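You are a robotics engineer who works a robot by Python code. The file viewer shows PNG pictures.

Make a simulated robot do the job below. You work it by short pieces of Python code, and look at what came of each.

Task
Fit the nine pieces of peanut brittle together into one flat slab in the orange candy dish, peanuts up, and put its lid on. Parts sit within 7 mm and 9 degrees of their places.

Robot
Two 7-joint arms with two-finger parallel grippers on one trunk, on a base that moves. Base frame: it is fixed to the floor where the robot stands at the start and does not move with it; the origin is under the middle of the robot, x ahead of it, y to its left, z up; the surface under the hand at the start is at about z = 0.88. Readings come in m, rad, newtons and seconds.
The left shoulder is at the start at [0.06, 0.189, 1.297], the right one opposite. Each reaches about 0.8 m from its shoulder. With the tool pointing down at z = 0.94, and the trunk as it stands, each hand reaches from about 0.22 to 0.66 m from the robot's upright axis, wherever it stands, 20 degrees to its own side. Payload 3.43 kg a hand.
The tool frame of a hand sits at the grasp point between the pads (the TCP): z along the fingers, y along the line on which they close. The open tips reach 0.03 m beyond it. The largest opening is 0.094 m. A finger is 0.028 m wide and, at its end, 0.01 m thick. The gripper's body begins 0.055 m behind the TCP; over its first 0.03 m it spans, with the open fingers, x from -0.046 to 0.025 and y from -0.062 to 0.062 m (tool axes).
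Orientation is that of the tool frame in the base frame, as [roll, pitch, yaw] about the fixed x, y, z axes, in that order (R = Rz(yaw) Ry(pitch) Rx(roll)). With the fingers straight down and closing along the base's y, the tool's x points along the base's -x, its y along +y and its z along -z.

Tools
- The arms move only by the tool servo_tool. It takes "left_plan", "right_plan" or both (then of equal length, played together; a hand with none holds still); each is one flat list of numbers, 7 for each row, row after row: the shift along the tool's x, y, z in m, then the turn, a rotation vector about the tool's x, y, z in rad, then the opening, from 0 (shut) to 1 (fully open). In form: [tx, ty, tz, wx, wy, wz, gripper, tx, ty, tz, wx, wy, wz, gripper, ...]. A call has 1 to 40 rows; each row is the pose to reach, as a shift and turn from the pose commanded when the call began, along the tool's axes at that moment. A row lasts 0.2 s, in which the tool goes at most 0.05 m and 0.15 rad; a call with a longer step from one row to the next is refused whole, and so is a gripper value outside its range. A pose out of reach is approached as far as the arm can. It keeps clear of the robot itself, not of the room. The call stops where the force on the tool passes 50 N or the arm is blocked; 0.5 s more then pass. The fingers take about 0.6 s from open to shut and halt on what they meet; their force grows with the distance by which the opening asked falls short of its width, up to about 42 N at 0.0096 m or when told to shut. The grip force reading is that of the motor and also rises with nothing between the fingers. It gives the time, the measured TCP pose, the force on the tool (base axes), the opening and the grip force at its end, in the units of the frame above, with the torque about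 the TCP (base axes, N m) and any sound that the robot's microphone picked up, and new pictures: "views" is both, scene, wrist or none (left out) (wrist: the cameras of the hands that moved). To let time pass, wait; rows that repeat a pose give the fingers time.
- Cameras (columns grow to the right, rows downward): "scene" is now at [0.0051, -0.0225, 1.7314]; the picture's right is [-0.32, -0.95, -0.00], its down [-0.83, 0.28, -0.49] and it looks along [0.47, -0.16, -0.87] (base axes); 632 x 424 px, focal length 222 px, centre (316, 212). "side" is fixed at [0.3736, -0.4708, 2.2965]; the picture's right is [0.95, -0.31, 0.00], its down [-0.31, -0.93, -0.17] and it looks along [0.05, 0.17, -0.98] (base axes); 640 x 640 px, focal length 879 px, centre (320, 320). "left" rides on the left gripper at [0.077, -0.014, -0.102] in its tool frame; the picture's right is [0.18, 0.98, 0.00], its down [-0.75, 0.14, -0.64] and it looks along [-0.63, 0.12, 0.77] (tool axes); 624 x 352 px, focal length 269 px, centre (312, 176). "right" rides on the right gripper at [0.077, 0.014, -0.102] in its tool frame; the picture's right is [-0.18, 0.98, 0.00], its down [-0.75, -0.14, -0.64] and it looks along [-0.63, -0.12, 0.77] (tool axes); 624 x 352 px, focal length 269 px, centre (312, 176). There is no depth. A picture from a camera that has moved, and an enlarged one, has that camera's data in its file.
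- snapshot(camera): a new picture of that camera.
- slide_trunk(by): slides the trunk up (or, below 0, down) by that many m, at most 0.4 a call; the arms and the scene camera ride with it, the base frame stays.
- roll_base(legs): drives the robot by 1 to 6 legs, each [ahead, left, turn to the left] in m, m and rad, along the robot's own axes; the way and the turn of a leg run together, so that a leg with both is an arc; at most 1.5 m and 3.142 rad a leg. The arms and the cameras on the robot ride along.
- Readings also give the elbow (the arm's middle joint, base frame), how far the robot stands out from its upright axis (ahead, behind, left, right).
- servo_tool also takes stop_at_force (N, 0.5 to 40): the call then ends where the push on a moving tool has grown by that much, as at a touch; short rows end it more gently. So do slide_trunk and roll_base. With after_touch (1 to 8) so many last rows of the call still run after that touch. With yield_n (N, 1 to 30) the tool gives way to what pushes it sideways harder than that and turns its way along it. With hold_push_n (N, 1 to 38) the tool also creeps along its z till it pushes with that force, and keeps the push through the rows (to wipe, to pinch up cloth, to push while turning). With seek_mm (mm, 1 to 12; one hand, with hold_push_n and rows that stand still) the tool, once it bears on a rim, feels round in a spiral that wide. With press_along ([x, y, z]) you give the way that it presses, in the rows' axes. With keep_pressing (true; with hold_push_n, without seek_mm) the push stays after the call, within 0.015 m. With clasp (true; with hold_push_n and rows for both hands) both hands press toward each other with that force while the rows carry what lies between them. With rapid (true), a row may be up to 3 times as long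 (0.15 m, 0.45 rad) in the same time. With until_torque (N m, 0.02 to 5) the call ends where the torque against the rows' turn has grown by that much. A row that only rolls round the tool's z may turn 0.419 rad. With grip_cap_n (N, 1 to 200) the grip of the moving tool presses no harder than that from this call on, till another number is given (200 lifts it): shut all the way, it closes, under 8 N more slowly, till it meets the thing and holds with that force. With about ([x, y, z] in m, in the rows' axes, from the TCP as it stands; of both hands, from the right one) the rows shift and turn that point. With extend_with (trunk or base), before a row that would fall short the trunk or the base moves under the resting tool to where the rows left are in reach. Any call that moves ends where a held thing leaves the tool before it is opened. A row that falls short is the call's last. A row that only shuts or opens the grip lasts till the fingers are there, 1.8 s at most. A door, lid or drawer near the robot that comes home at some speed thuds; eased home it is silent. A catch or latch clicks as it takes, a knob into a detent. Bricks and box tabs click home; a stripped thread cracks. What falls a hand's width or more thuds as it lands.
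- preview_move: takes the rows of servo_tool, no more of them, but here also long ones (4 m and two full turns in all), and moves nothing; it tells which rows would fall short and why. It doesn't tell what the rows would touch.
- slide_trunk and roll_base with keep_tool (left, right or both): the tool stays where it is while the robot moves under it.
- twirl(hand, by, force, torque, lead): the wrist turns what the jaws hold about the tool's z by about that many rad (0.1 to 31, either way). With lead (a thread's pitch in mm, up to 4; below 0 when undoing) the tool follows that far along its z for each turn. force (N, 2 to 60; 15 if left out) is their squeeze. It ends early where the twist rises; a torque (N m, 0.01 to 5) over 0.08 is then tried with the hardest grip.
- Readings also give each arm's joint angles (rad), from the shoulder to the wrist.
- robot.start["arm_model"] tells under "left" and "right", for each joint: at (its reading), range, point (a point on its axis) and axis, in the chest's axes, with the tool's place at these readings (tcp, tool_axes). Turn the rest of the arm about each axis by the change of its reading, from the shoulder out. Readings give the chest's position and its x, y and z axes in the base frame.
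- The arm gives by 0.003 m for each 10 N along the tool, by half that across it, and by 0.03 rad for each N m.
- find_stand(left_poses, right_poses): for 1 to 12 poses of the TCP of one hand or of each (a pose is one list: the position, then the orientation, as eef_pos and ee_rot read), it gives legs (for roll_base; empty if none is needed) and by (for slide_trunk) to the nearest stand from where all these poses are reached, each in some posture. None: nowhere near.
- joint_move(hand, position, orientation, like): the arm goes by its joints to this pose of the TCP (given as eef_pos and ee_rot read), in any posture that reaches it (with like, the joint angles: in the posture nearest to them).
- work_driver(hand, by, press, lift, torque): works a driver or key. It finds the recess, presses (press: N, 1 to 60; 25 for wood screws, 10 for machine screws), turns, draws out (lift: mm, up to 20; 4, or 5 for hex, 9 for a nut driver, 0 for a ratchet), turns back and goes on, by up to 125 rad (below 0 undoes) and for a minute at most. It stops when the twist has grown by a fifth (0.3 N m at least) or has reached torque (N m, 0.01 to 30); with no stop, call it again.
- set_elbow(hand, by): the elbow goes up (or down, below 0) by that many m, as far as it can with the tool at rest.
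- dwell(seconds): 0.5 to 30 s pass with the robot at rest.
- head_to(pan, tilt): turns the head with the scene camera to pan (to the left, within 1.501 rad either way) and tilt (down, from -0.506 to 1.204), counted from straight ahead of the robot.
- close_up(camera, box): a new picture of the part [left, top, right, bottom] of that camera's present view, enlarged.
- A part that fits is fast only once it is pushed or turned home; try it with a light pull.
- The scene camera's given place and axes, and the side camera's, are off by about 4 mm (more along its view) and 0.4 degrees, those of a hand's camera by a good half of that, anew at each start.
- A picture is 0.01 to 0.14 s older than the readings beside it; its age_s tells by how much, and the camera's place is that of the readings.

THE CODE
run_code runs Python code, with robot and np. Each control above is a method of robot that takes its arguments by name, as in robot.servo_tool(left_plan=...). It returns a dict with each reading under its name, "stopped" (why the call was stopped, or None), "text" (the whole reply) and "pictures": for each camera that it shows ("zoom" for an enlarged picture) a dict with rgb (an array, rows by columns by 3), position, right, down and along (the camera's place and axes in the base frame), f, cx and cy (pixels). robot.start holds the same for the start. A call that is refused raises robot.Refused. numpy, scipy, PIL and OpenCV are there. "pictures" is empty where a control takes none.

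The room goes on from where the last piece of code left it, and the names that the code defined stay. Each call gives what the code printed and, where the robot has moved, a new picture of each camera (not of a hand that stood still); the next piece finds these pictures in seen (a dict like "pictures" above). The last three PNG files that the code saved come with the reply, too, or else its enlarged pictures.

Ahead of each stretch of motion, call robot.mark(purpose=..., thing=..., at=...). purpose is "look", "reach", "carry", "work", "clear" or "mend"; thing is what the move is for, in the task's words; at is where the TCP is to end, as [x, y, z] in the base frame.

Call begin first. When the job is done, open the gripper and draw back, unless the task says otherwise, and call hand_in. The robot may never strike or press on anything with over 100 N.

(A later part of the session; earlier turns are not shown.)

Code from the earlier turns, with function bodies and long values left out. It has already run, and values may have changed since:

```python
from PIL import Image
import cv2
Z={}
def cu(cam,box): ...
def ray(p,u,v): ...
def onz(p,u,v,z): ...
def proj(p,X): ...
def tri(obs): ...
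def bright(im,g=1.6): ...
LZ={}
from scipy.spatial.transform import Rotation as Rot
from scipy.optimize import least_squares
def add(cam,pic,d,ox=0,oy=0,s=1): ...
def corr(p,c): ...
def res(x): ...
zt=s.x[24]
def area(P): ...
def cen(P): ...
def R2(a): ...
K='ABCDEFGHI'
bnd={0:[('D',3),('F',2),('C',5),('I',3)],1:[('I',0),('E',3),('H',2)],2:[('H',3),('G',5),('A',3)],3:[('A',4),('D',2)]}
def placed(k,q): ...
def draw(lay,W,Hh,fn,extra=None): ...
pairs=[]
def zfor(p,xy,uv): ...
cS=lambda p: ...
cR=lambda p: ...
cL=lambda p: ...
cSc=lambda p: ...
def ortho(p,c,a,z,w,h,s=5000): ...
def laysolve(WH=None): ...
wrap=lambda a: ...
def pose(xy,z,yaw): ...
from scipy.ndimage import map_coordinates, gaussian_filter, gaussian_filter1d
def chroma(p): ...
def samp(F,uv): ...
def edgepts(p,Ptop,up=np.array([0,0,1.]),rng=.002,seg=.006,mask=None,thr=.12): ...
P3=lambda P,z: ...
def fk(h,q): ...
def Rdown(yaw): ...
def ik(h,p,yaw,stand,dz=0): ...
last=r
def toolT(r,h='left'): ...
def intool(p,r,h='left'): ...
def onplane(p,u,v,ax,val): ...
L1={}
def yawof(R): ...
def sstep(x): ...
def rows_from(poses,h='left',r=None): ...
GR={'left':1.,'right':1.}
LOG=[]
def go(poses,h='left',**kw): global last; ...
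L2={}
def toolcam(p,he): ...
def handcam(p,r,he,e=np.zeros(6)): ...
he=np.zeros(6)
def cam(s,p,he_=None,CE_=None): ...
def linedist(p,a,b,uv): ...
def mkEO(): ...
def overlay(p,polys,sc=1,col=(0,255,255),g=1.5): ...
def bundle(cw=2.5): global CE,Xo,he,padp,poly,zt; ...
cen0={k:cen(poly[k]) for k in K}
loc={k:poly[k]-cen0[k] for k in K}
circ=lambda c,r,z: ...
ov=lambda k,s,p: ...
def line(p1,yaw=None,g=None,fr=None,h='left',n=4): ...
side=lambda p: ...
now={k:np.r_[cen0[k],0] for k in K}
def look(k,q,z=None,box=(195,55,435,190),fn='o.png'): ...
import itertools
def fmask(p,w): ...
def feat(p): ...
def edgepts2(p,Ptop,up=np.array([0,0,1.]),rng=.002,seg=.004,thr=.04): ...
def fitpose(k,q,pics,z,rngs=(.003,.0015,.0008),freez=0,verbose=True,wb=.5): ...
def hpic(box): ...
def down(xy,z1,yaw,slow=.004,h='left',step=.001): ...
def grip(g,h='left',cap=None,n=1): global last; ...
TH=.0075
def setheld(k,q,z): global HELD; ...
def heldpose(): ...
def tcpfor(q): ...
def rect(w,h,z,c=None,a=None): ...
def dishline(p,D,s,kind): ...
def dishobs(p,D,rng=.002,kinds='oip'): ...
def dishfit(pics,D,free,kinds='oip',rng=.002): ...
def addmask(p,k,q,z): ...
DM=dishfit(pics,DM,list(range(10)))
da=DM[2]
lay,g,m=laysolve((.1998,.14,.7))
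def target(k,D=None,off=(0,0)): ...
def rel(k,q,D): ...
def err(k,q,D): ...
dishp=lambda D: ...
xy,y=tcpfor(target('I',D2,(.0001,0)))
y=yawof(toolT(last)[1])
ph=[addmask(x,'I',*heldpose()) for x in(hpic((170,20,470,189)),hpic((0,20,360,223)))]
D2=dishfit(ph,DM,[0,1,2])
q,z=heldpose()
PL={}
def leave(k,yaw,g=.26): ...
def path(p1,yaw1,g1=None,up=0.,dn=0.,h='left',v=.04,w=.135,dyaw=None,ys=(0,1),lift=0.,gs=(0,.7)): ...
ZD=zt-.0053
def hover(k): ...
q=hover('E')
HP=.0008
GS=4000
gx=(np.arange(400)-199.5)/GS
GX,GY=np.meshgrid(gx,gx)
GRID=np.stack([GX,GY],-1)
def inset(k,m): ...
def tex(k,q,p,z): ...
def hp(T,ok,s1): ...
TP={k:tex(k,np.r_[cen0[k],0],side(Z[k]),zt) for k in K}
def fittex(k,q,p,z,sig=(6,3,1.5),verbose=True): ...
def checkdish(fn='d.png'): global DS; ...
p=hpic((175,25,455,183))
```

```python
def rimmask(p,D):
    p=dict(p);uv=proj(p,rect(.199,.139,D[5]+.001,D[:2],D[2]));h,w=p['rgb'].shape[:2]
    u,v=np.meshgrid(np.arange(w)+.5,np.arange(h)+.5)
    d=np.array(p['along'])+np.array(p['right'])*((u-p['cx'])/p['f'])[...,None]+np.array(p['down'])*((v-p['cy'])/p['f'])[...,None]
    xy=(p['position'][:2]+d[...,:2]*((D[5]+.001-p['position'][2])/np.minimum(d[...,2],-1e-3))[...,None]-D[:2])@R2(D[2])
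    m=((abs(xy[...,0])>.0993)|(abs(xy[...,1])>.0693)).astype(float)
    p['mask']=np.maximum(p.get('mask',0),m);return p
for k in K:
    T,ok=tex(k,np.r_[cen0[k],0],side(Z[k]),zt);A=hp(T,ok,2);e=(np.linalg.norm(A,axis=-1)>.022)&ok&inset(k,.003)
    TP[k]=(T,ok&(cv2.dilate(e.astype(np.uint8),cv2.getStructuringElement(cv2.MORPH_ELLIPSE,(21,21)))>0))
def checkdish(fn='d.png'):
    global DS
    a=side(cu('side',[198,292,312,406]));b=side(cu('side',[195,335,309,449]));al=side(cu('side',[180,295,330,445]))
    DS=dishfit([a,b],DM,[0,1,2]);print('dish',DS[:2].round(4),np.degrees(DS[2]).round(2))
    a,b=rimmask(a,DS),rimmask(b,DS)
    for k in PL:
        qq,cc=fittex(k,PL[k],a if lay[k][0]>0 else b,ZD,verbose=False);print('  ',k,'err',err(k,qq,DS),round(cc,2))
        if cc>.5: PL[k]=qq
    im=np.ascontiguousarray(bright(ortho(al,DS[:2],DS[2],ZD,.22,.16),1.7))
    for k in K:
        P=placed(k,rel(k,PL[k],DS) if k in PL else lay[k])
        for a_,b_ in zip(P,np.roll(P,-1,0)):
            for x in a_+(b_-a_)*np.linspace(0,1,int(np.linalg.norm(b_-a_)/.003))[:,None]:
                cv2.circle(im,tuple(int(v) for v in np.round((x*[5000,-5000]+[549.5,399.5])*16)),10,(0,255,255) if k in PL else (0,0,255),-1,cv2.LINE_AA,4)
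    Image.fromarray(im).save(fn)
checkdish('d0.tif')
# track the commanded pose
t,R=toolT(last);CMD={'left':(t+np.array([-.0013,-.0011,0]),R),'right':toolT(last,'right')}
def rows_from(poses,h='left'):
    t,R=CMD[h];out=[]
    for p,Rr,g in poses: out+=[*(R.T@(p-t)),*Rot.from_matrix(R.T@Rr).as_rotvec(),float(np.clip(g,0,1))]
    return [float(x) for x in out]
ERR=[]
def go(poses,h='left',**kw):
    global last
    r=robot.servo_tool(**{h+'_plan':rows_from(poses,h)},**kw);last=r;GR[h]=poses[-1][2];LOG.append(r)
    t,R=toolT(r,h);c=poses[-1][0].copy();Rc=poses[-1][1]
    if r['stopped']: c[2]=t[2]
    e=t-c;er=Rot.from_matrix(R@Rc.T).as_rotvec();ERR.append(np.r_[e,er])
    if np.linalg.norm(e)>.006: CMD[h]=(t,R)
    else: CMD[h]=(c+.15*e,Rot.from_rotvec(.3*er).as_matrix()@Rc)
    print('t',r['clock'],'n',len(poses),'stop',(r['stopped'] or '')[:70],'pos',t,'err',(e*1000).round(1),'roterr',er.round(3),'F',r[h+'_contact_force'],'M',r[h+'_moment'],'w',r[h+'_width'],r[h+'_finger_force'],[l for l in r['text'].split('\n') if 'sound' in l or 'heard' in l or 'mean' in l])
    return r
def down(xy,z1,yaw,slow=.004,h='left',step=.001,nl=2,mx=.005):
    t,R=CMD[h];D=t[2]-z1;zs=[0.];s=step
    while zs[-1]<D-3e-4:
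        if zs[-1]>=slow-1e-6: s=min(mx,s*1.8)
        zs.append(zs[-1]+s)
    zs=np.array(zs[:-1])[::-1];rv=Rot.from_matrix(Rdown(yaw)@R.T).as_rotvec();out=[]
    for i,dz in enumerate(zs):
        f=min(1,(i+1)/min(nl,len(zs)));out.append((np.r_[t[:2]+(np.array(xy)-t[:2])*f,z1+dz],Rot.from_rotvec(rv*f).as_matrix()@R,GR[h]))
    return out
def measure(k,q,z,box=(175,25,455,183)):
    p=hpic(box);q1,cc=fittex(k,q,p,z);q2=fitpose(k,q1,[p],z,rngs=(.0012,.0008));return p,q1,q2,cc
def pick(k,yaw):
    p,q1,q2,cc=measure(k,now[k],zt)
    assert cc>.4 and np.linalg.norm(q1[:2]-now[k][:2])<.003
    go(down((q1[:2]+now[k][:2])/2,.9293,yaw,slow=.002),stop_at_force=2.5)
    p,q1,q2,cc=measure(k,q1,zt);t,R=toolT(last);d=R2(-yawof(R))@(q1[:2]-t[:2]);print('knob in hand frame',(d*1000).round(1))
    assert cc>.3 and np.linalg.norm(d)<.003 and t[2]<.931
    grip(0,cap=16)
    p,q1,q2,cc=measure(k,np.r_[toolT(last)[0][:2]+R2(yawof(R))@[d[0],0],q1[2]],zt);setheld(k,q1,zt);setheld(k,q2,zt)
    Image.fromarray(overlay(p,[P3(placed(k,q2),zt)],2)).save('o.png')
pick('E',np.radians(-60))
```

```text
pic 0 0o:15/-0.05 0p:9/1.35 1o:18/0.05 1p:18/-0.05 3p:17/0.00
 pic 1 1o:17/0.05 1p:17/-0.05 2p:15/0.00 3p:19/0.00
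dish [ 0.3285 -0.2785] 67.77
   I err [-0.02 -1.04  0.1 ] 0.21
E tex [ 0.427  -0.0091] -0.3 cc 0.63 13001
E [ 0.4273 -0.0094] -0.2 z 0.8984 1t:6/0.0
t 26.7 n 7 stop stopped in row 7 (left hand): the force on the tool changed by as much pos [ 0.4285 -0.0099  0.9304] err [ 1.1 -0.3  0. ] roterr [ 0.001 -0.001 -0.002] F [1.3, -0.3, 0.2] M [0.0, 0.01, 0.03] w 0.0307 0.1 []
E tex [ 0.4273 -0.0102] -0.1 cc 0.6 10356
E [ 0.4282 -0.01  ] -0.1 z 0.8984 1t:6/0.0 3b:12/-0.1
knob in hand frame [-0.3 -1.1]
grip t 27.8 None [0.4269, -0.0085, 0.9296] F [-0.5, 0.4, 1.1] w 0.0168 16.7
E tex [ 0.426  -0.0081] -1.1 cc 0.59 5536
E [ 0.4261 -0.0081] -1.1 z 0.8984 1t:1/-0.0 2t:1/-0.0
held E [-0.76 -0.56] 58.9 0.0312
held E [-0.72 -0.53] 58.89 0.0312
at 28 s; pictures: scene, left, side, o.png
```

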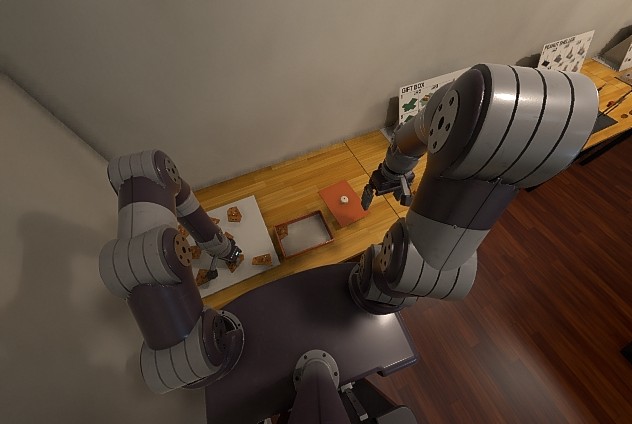

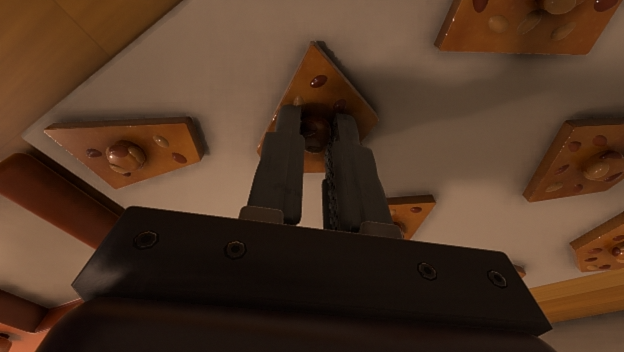

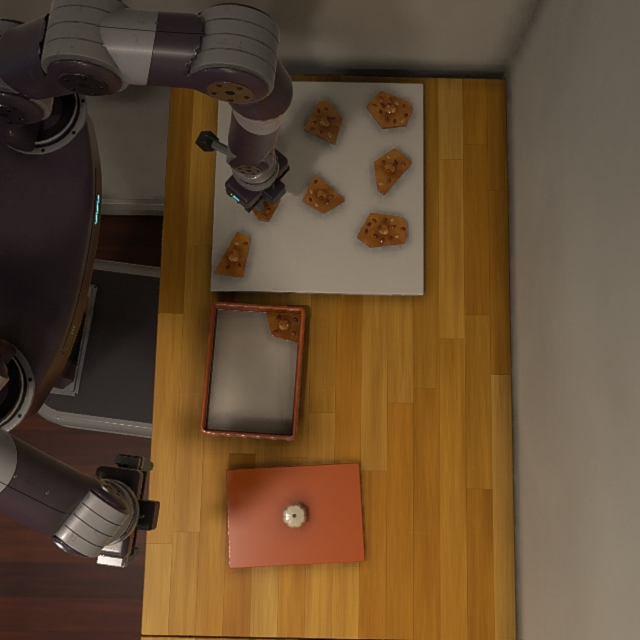

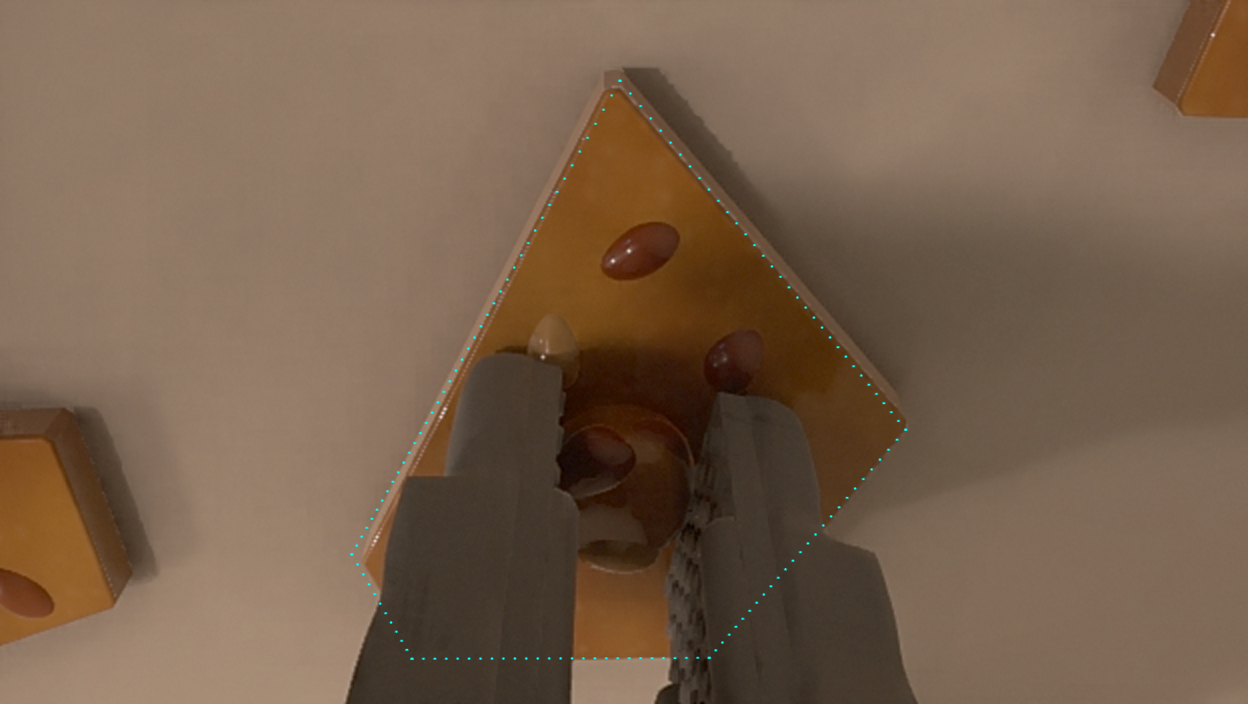

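```python
for r in LOG: print(r['clock'],r['left_eef_pos'],r['left_joint angles'],r['chest position'],r['right_eef_pos'])
def edgepts2(p,Ptop,up=np.array([0,0,1.]),rng=.002,seg=.003):
    """type 0: top silhouette; 1: bottom silhouette; 2: top face against its own side face"""
    F=feat(p);out=[];n=len(Ptop);do=.00005;o=np.arange(-rng-.0005,rng+.0005+1e-9,do);cp=np.array(p['position'])
    for i in range(n):
        a0,b=Ptop[i],Ptop[(i+1)%n];L=np.linalg.norm(b-a0);d=(b-a0)/L;nn=np.cross(d,up)
        sw=TH*((cp-a0)@nn)/((cp-a0)@up)
        for ty in([0] if sw<-.0001 else [2] if sw<max(.0013,1.5*rng) else [1,2]):
            a=a0-up*TH*(ty==1)-nn*.0002*(ty==2)
            m=max(1,int((L-.003)/seg));ed=np.linspace(.0015,L-.0015,m+1)
            for j in range(m):
                t=np.linspace(ed[j],ed[j+1],14);uv=proj(p,a+t[:,None,None]*d+o[None,:,None]*nn)
                if 'mask' in p and np.nan_to_num(samp(p['mask'],uv),nan=1).max()>0: continue
                pr=np.array([samp(f,uv).mean(0) for f in F])
                if np.isnan(pr).any(): continue
                g=gaussian_filter1d(pr,3,order=1,mode='nearest',axis=1)*14
                sc=np.linalg.norm(g,axis=0)*(g[0]<0) if ty==1 else -g[0]
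                pk=[k for k in range(10,len(o)-10) if sc[k]>=sc[k-1] and sc[k]>sc[k+1] and sc[k]>(.04 if ty==1 else .1)]
                if not pk: continue
                k=max(pk,key=lambda k:sc[k])
                out.append((i,ty,proj(p,a+t.mean()*d+(o[k]+.0002*(ty==2))*nn),sc[k],o[k]))
    return out
def fitpose(k,q,pics,z,rngs=(.002,.0012,.0007),verbose=True,sd=(.003,.003,.05)):
    x=np.array(q,float);q=x.copy();W=[1,.5,.5]
    for rg in rngs:
        ob=[(p,e[0],e[1],e[2]) for p in pics for e in edgepts2(p,P3(placed(k,x),z),rng=rg)]
        def f(x):
            P=P3(placed(k,x),z);B=P-[0,0,TH]
            return np.r_[[linedist(p,(B if b==1 else P)[i],(B if b==1 else P)[(i+1)%len(P)],uv)*W[b] for p,i,b,uv in ob],(x-q)/sd]
        s=least_squares(f,x,x_scale=[.001,.001,.02],loss='cauchy' if rg<.002 else 'soft_l1',f_scale=.7);x=s.x
    if verbose:
        e={}
        for (p,i,b,uv),r in zip(ob,s.fun): e.setdefault('%d%s'%(i,'tbs'[b]),[]).append(r/W[b])
        print(k,x[:2].round(4),round(np.degrees(wrap(x[2])),1),' '.join('%s:%d/%.1f'%(a,len(v),np.median(v)) for a,v in sorted(e.items())))
    return x
def fmask(p,w):
    q=toolcam(p,he);m=np.zeros(p['rgb'].shape[:2],np.uint8)
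    for sg in(1,-1):
        for xs,ys,zs in[((-.0145,.0145),(w/2-.0008,w/2+.0115),(-.005,.0305)),((-.015,.015),(w/2-.0022,w/2+.0165),(-.045,.008))]:
            uv=proj(q,np.array([[x,sg*y,z] for x,y,z in itertools.product(xs,ys,zs)]))
            cv2.fillConvexPoly(m,cv2.convexHull(np.int32(uv)),1)
    s=p['f']/269.4;B=(np.array([[126,203],[504,246],[556,330],[556,352],[40,352],[68,285]])-[312,176])*s+[p['cx'],p['cy']]
    cv2.fillPoly(m,[np.int32(B)],1)
    return m.astype(float)
p=hpic((175,25,455,183));q=fitpose('E',np.r_[toolT(last)[0][:2],0],[p],zt);setheld('E',q,zt)
im=overlay(p,[P3(placed('E',q),zt)],2);im[...,2]=np.clip(im[...,2]+30*cv2.resize(p['mask'],None,fx=2,fy=2),0,255);Image.fromarray(im).save('o.png')
a=rimmask(side(cu('side',[210,292,316,398])),DS);qq=fitpose('I',target('I',DS,(0,-.001)),[a],ZD);print(err('I',qq,DS));PL['I']=qq
```

```text
4.4 [0.4325, -0.1287, 0.9756] [-0.283, 0.799, 0.34, 1.834, 0.005, 0.164, 0.991] [0.0357, -0.036, 1.2964] [0.1459, -0.4333, 1.2088]
6.2 [0.4339, -0.1255, 0.9332] [-0.278, 0.922, 0.367, 1.745, 0.007, 0.106, 0.983] [0.0359, -0.0361, 1.2964] [0.1462, -0.4334, 1.2087]
8.0 [0.4357, -0.1306, 0.9267] [-0.281, 0.946, 0.363, 1.721, 0.007, 0.11, 0.988] [0.0359, -0.0361, 1.2964] [0.1462, -0.4335, 1.2087]
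9.6 [0.4975, -0.1509, 0.9457] [-0.22, 1.009, 0.26, 1.543, 0.005, 0.333, 0.817] [0.0361, -0.0361, 1.2964] [0.1462, -0.4333, 1.2088]
11.7 [0.4961, -0.1509, 0.929] [-0.223, 1.047, 0.267, 1.517, 0.005, 0.312, 0.822] [0.0362, -0.0362, 1.2963] [0.1463, -0.4335, 1.2087]
13.2 [0.4959, -0.1509, 0.9292] [-0.223, 1.047, 0.267, 1.517, 0.002, 0.311, 0.826] [0.036, -0.0361, 1.2964] [0.1462, -0.4334, 1.2087]
17.5 [0.3994, -0.223, 0.9551] [-0.517, 0.93, 0.318, 1.593, 0.014, 0.302, -1.004] [0.0357, -0.0365, 1.2964] [0.1462, -0.4338, 1.2086]
19.3 [0.3976, -0.2234, 0.9258] [-0.524, 1.007, 0.333, 1.543, -0.026, 0.255, -0.956] [0.0357, -0.0365, 1.2964] [0.146, -0.4338, 1.2086]
20.7 [0.398, -0.2228, 0.9239] [-0.515, 1.014, 0.332, 1.536, 0.01, 0.257, -1.002] [0.0355, -0.0365, 1.2964] [0.1448, -0.4352, 1.208]
21.3 [0.3994, -0.2243, 0.9239] [-0.517, 1.016, 0.33, 1.532, 0.009, 0.262, -0.998] [0.0356, -0.0365, 1.2964] [0.1449, -0.4352, 1.208]
24.5 [0.4287, -0.0073, 0.948] [0.026, 0.838, 0.384, 2.037, 0.017, -0.117, -0.639] [0.0357, -0.036, 1.2992] [0.1439, -0.4348, 1.209]
26.7 [0.4285, -0.0099, 0.9304] [0.019, 0.894, 0.396, 1.991, 0.017, -0.141, -0.635] [0.0358, -0.0359, 1.2992] [0.1439, -0.4347, 1.209]
27.8 [0.4269, -0.0085, 0.9296] [0.017, 0.894, 0.396, 1.991, 0.026, -0.136, -0.642] [0.0356, -0.0359, 1.2993] [0.1437, -0.4347, 1.2091]
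E [ 0.4264 -0.0077] 0.4 1t:2/-0.4 2t:3/-0.2 3s:16/-0.0 4s:9/-1.9
held E [-0.94 -0.04] 60.41 0.0312
I [ 0.3994 -0.2237] -126.4 1t:12/-0.0 2s:13/0.2
[-0.31 -0.67  0.31]
at 28 s; pictures: o.png
```

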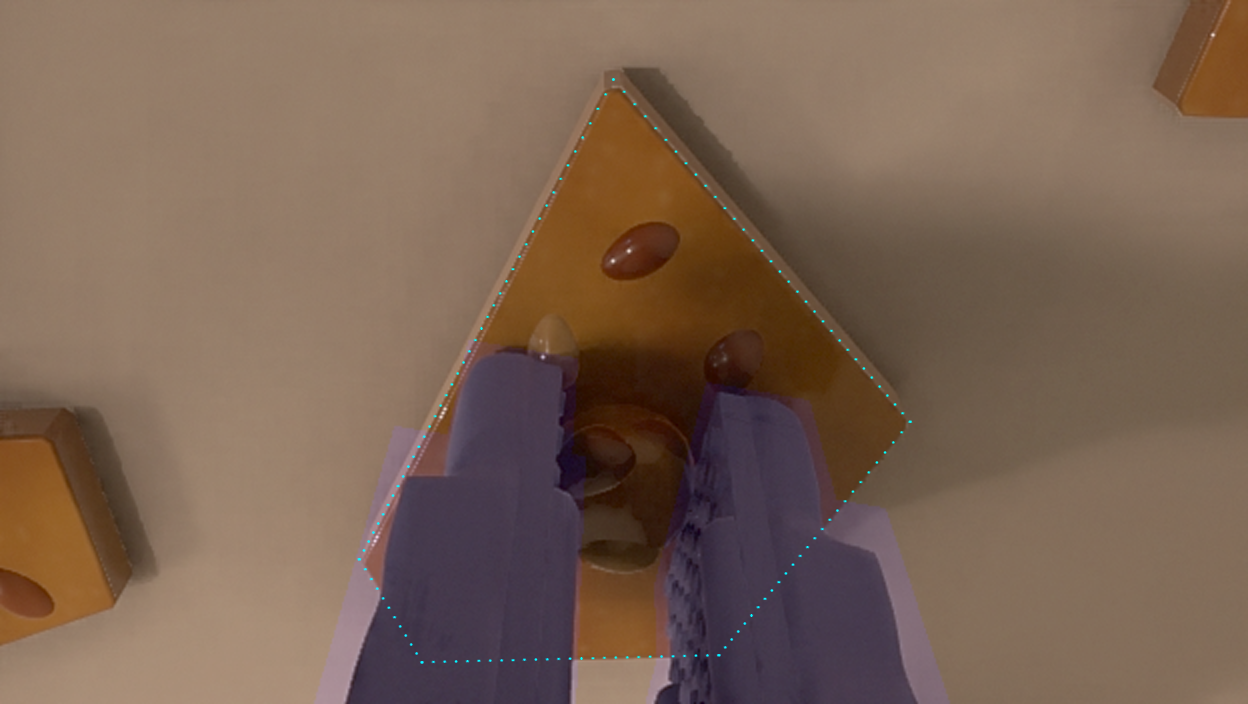

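```python
HELD['a']=np.radians(60.15)
def carry(off,z=.954):
    k=HELD['k'];xy,y=tcpfor(target(k,DS,off))
    ps=path([*xy,z],y,up=.025,dn=.02,lift=.02,ys=(0,.95))
    pv=robot.preview_move(left_plan=rows_from(ps))['text'];print(pv);assert 'every row' in pv
    robot.mark(purpose='carry',thing='peanut brittle piece',at=[*map(float,target(k,DS)[:2]),.924])
    go(ps)
def gaps(k,q,D,others):
    P=placed(k,rel(k,q,D));out={}
    for a,i,b,j in pairs+[(b,j,a,i) for a,i,b,j in pairs]:
        if a==k and b in others:
            Q=placed(b,others[b]);b0,b1=Q[j],Q[(j+1)%len(Q)];d=(b1-b0)/np.linalg.norm(b1-b0);n=np.array([d[1],-d[0]])
            out[b]=[round(float((x-b0)@n*1000),1) for x in(P[i],P[(i+1)%len(P)])]
    for sd,l in bnd.items():
        for kk,i in l:
            if kk==k: out['wall%d'%sd]=[round(float([x[1]+.07,.1-x[0],.07-x[1],x[0]+.1][sd]*1000),1) for x in(P[i],P[(i+1)%len(P)])]
    return out
def where(refit=False):
    global D2
    k=HELD['k'];q,z=heldpose();p=hpic((165,20,465,189))
    if refit:
        q2=fitpose(k,q,[p],z,rngs=(.0012,.0007));print(' slip',(R2(-yawof(toolT(last)[1]))@(q2-q)[:2]*1000).round(2),np.degrees((q2-q)[2]).round(2))
    ph=[addmask(x,k,q,z) for x in(p,hpic((0,0,330,186)),hpic((294,0,624,186)),hpic((0,120,330,306)),hpic((294,120,624,306)))]
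    oth_={j:rel(j,PL[j],DS) for j in PL};pm=[dict(x) for x in ph]
    for x in pm:
        for j in PL:
            P=P3(placed(j,PL[j]),ZD)
            if ((P-x['position'])@x['along']).min()>.02: addmask(x,j,PL[j],ZD)
    D2=dishfit(pm[1:],DS,[0,1,2]);print('dish seen',((D2-DS)[:2]@R2(da)*1000).round(2),np.degrees((D2-DS)[2]).round(2))
    pr=[rimmask(x,DS) for x in ph]
    for j in PL:
        if any(k in(a,b) and j in(a,b) for a,_,b,_ in pairs):
            qq=fitpose(j,PL[j],pr,ZD,rngs=(.0012,.0007),sd=(.001,.001,.005));print('   seen shift',((qq-PL[j])[:2]@R2(da)*1000).round(2))
    print('z bottom over floor',round((z-ZD)*1000,1),'err seen',err(k,q,D2),'err read',err(k,q,DS));print('gaps seen',gaps(k,q,D2,oth_),'\ngaps read',gaps(k,q,DS,oth_))
    po=[P3(placed(k,q),z)]+[P3(placed(j,PL[j]),ZD) for j in PL]+dishp(DS)
    Image.fromarray(np.vstack([overlay(ph[0],po,2,g=1.9),np.hstack([overlay(x,po,1,g=1.9) for x in ph[1:3]])])).save('o.png')
carry((-.002,.001));where(True)
```

```text
every row is in reach
t 30.5 n 12 stop  pos [ 0.3452 -0.2148  0.9527] err [ 0.1 -1.3 -1.3] roterr [0.001 0.005 0.002] F [0.2, -0.7, -0.5] M [0.0, 0.01, -0.01] w 0.0167 16.6 []
E [ 0.3446 -0.2124] -14.6 3s:16/-0.0 4s:9/0.0
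 slip [-1.59  0.03] 0.7
 pic 0 1o:19/-0.05 1p:20/0.05
 pic 1 
 pic 2 1o:9/-0.05 1p:8/0.05 2p:3/0.00 3p:1/-1.20
 pic 3 3o:2/-0.37 3p:1/-1.20
dish seen [ 1.02 -0.02] 0.04
I [ 0.3994 -0.2237] -126.4 
   seen shift [0. 0.]
z bottom over floor 28.4 err seen [-4.22  0.42  0.09] err read [-3.21  0.45  0.13]
gaps seen {'I': [3.8, 3.8], 'wall1': [5.1, 5.5]} 
gaps read {'I': [3.5, 3.5], 'wall1': [4.1, 4.5]}
at 30 s; pictures: scene, left, side, o.png
```

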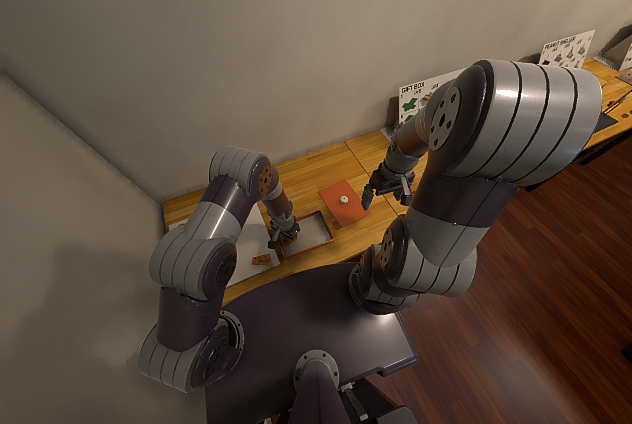

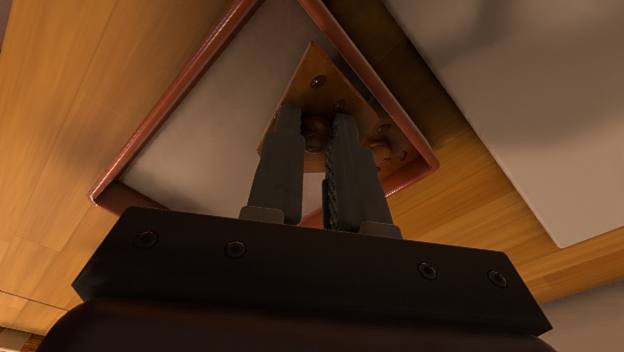

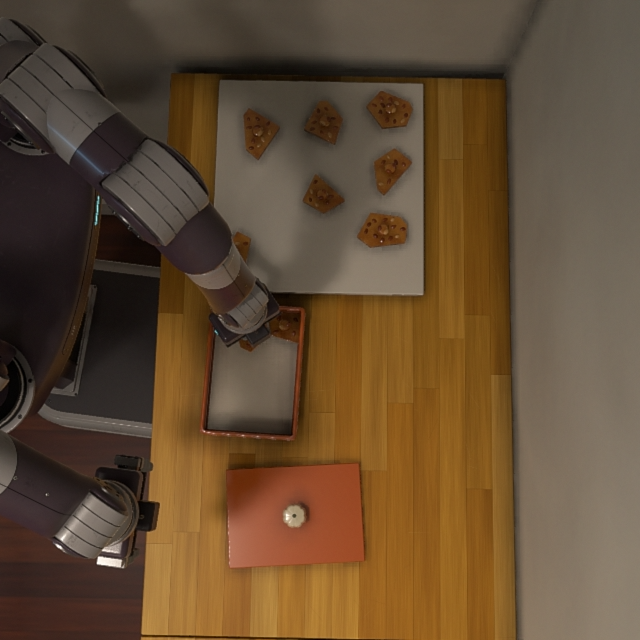

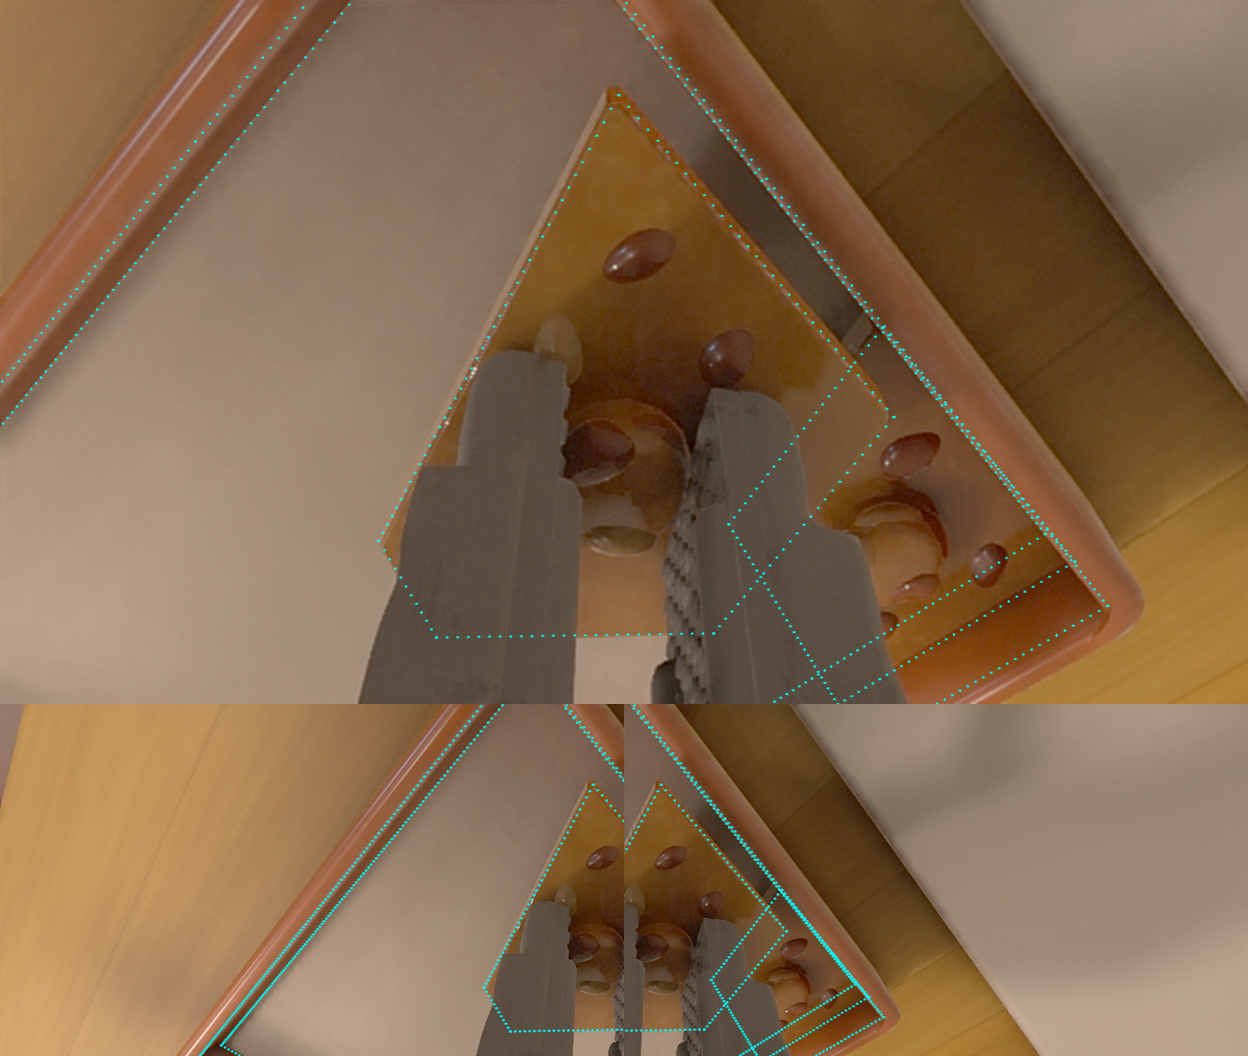

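```python
def dishline(p,D,s,kind):
    a=D[2]+s*np.pi/2;n=np.array([np.cos(a),np.sin(a),0]);d=np.array([-n[1],n[0],0]);c=np.r_[D[:2],0]
    cp=np.array(p['position'])-c;Cc=np.array([cp@n,cp[2]]);O=np.array([D[3+s%2],D[5]]);v=(O-Cc)/np.linalg.norm(O-Cc);m=np.array([-v[1],v[0]])
    if kind=='o':
        if Cc[0]>O[0]: return None
        T=O+m*D[6]
    else:
        T=O-m*D[6];fl=T[0]+v[0]*(D[9]-T[1])/v[1];pe=D[7+s%2]
        if kind=='p':
            if fl<pe: return None
            T=np.array([pe,D[9]])
        elif fl>=pe: return None
    return c+n*T[0]+[0,0,T[1]],d,n
def lower(off,h,D=None,**kw):
    xy,y=tcpfor(target(HELD['k'],DS if D is None else D,off))
    go(down(xy,ZD+HELD['dz']+h,y,**{**dict(slow=.002,step=.002),**kw}),stop_at_force=2.5)
lower((-.001,.0005),.002);where()
```

```text
t 32.5 n 7 stop  pos [ 0.3469 -0.2134  0.9263] err [ 0.9 -0.7  0. ] roterr [-0.001  0.004  0.001] F [-0.5, -0.2, -0.2] M [0.04, 0.01, -0.04] w 0.0167 16.2 []
 pic 0 
 pic 1 0p:3/0.45
 pic 2 
 pic 3 3p:3/-0.65
dish seen [ 18.06 -43.71] 9.05
I [ 0.3994 -0.2237] -126.4 
   seen shift [0. 0.]
z bottom over floor 2.0 err seen [-11.87  34.6   -8.98] err read [-1.27 -0.6   0.08]
gaps seen {'I': [41.9, 35.4], 'wall1': [16.1, 8.4]} 
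gaps read {'I': [2.0, 1.9], 'wall1': [2.2, 2.6]}
at 33 s; pictures: scene, left, side, o.png
```

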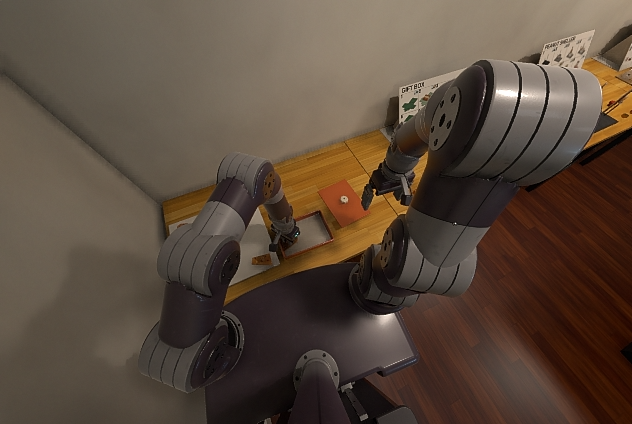

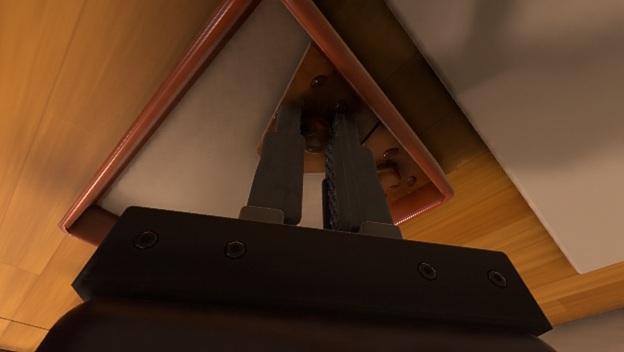

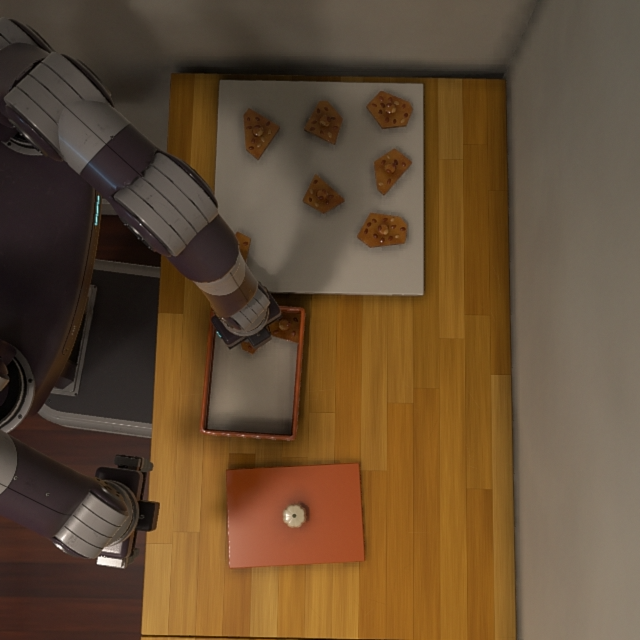

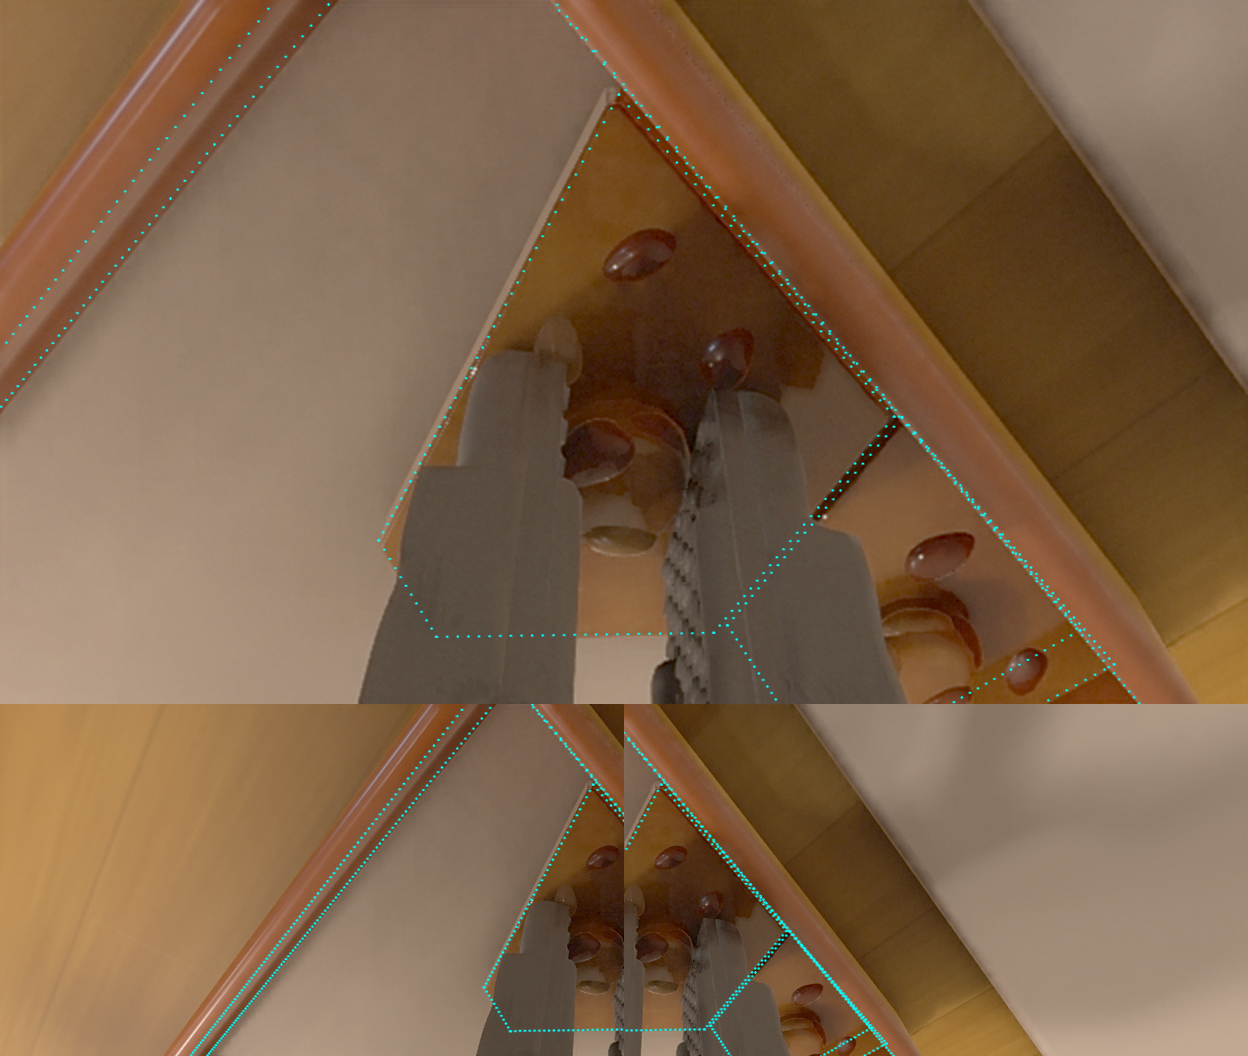

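```python
def dishline(p,D,s,kind,chk=True):
    a=D[2]+s*np.pi/2;n=np.array([np.cos(a),np.sin(a),0]);d=np.array([-n[1],n[0],0]);c=np.r_[D[:2],0]
    cp=np.array(p['position'])-c;Cc=np.array([cp@n,cp[2]]);O=np.array([D[3+s%2],D[5]]);v=(O-Cc)/np.linalg.norm(O-Cc);m=np.array([-v[1],v[0]])
    if kind=='o':
        if chk and Cc[0]>O[0]: return None
        T=O+m*D[6]
    else:
        T=O-m*D[6];fl=T[0]+v[0]*(D[9]-T[1])/v[1];pe=D[7+s%2]
        if kind=='p':
            if chk and fl<pe: return None
            T=np.array([pe,D[9]])
        elif chk and fl>=pe: return None
    return c+n*T[0]+[0,0,T[1]],d,n
def dishfit(pics,D,free,kinds='oip',rng=.002):
    ob=sum([dishobs(p,D,rng,kinds) for p in pics],[]);D=D.copy()
    def f(x):
        E=D.copy();E[free]=x;r=[]
        for p,s,kind,uv,_ in ob:
            L=dishline(p,E,s,kind,False);r.append(linedist(p,L[0]-.02*L[1],L[0]+.02*L[1],uv))
        return np.r_[r,(x-D[free])/np.where(np.array(free)==2,.01,.002)]
    s=least_squares(f,D[free],x_scale=.001,loss='soft_l1',f_scale=.4);D[free]=s.x
    e={}
    for p in pics:
        for o in dishobs(p,D,rng,kinds): e.setdefault('%d%s'%o[1:3],[]).append(o[4]*1000)
    print(' dishfit',' '.join('%s:%d/%.2f'%(a,len(v),np.median(v)) for a,v in sorted(e.items())))
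    return D
def nudge(off,h,**kw):
    """like lower, but aims from where the tool really is"""
    xy,y=tcpfor(target(HELD['k'],DS,off));t,R=toolT(last);c,Rc=CMD['left']
    go(down(xy+(c-t)[:2],ZD+HELD['dz']+h+(c-t)[2],y+wrap(yawof(Rc)-yawof(R)),**{**dict(slow=.003,step=.001),**kw}),stop_at_force=2.5)
nudge((.0003,-.0005),-.001);where()
```

```text
t 33.9 n 3 stop stopped in row 3 (left hand): the force on the tool changed by as much pos [ 0.3456 -0.2121  0.9254] err [-1.  -0.7  0. ] roterr [-0.001  0.004  0.003] F [0.4, -0.9, 0.0] M [0.01, -0.03, 0.01] w 0.0167 15.8 []
 dishfit 1o:27/0.15 1p:29/0.00 2o:1/1.05 3o:1/-1.75
dish seen [-0.58  1.62] 0.07
I [ 0.3994 -0.2237] -126.4 
   seen shift [0. 0.]
z bottom over floor 1.1 err seen [ 0.04 -0.6   0.07] err read [-0.56  1.1   0.13]
gaps seen {'I': [1.6, 1.5], 'wall1': [0.9, 1.2]} 
gaps read {'I': [3.4, 3.4], 'wall1': [1.5, 1.9]}
at 34 s; pictures: scene, side, o.png
```

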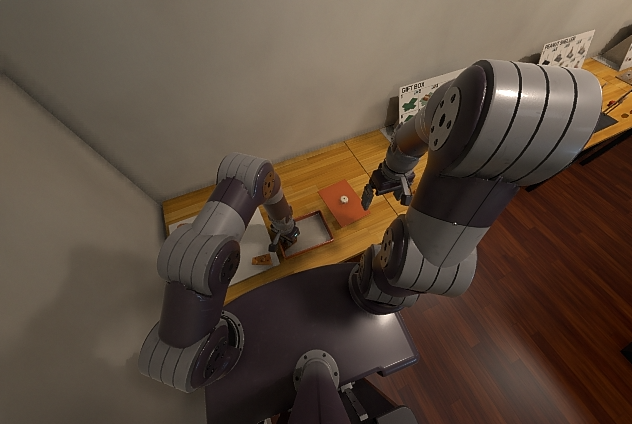

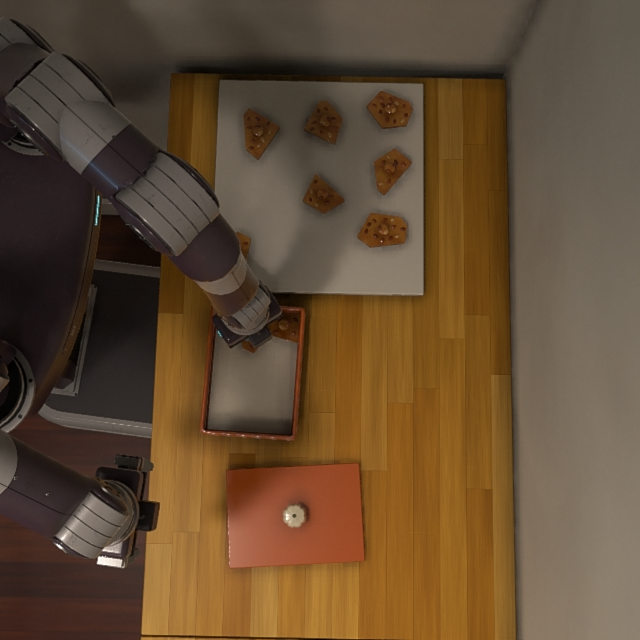

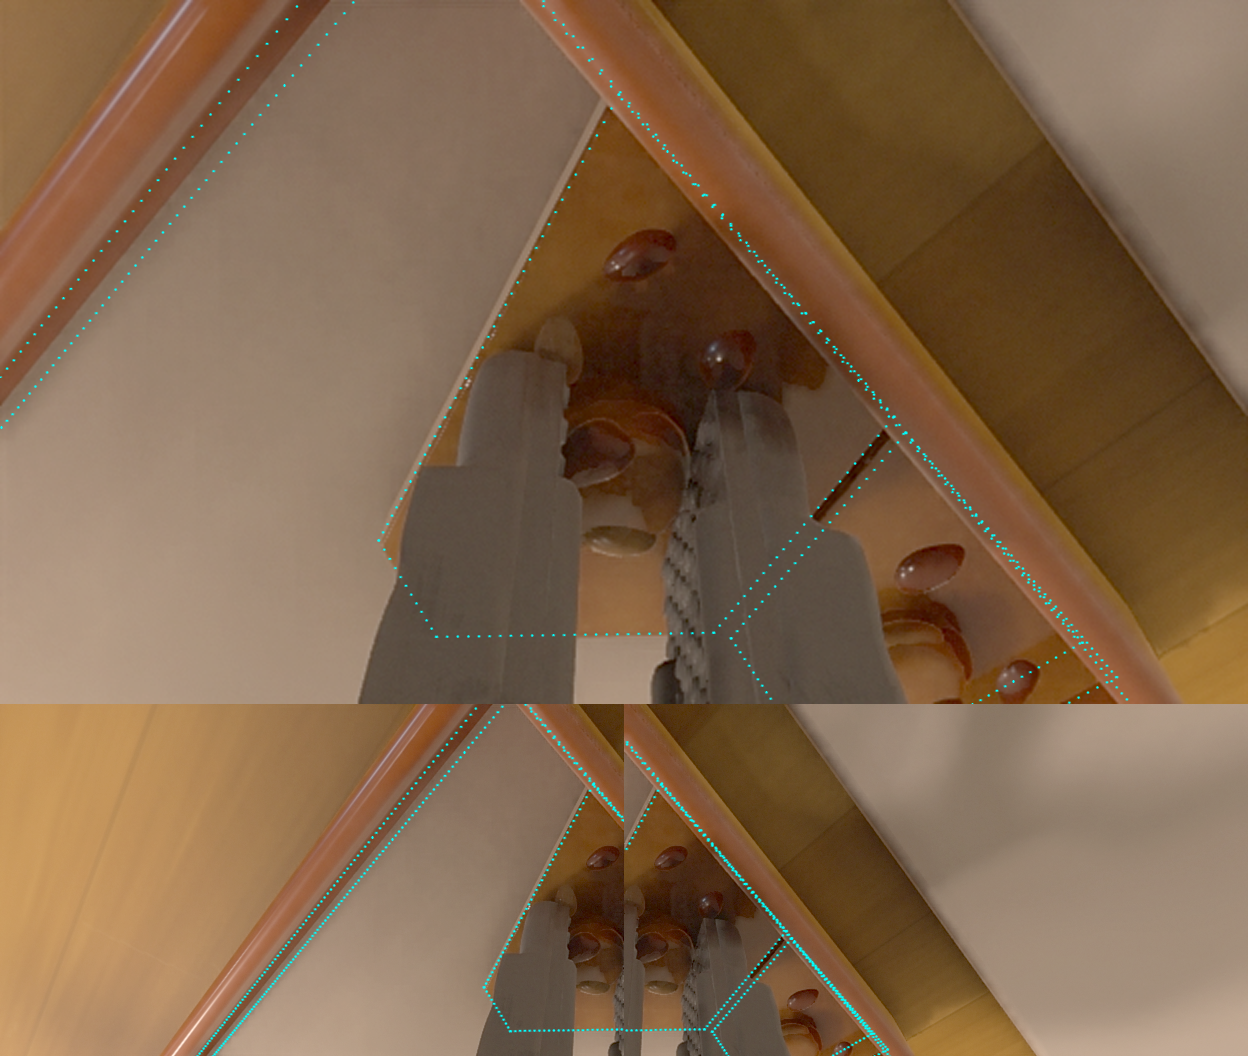

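```python
def yawfor(k,yplace): return wrap(np.radians(yplace)-wrap(target(k,DS)[2]-now[k][2]))
def checkdish(fn='d.png'):
    global DS
    a=side(cu('side',[198,292,312,406]));b=side(cu('side',[195,335,309,449]));al=side(cu('side',[180,295,330,445]))
    DS=dishfit([a,b],DM,[0,1,2],kinds='oip' if len(PL)<4 else 'o');print('dish',DS[:2].round(4),np.degrees(DS[2]).round(2))
    a,b=rimmask(a,DS),rimmask(b,DS)
    for k in PL:
        qq,cc=fittex(k,PL[k],a if lay[k][0]>0 else b,ZD,verbose=False)
        q2=fitpose(k,qq,[a,b],ZD,rngs=(.0012,.0007),sd=(.0003,.0003,.008));print('  ',k,'tex',err(k,qq,DS),round(cc,2),'edge',err(k,q2,DS))
        PL[k]=q2
    im=np.ascontiguousarray(bright(ortho(al,DS[:2],DS[2],ZD,.22,.16),1.7))
    for k in K:
        P=placed(k,rel(k,PL[k],DS) if k in PL else lay[k])
        for a_,b_ in zip(P,np.roll(P,-1,0)):
            for x in a_+(b_-a_)*np.linspace(0,1,int(np.linalg.norm(b_-a_)/.003))[:,None]:
                cv2.circle(im,tuple(int(v) for v in np.round((x*[5000,-5000]+[549.5,399.5])*16)),10,(0,255,255) if k in PL else (0,0,255),-1,cv2.LINE_AA,4)
    Image.fromarray(im).save(fn)
def leave(k,yaw,g=.26):
    t,R=toolT(last);PL[HELD['k']]=target(HELD['k'],DS)
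    robot.mark(purpose='clear',thing='peanut brittle piece',at=[float(t[0]),float(t[1]),.955])
    grip(g)
    ps=path([*now[k][:2],.948],yaw,.35,up=.03,dn=.045,lift=.028,gs=(.15,.7))
    robot.mark(purpose='reach',thing='next peanut brittle piece',at=[*map(float,now[k][:2]),.929])
    go(ps)
yk=yawfor('H',-22.2);leave('H',yk)
q=hover('H');checkdish()
```

```text
grip t 34.8 None [0.3454, -0.2121, 0.9258] F [-0.1, -0.1, -0.1] w 0.0241 0.1
t 37.4 n 11 stop  pos [ 0.3578 -0.0891  0.9483] err [1.  0.8 0.3] roterr [ 0.001  0.003 -0.   ] F [-0.7, 0.0, 0.1] M [0.01, -0.03, 0.01] w 0.0314 0.1 []
H [ 0.357 -0.089] 0.3 0t:7/-1.8 1t:9/-0.5 2t:5/-0.2 3b:25/-0.0 3s:25/-0.9
  shift [0.2 0.9]
 dishfit 0o:15/-0.05 0p:3/1.40 1o:35/0.05 1p:35/-0.05 2p:14/0.00 3p:36/0.00
dish [ 0.3285 -0.2785] 67.76
I [ 0.3998 -0.224 ] -126.9 1t:4/0.0 2s:26/0.0
   I tex [-0.18 -1.08  0.18] 0.22 edge [-0.37 -1.11 -0.22]
E [ 0.3471 -0.2124] -14.7 0s:9/-0.2 1s:24/-0.0 2s:3/-1.2 4t:26/0.0
   E tex [-0.42 -1.06  0.47] 0.77 edge [-0.97 -0.94  0.81]
at 37 s; pictures: scene, left, side, o.png, d.png
```

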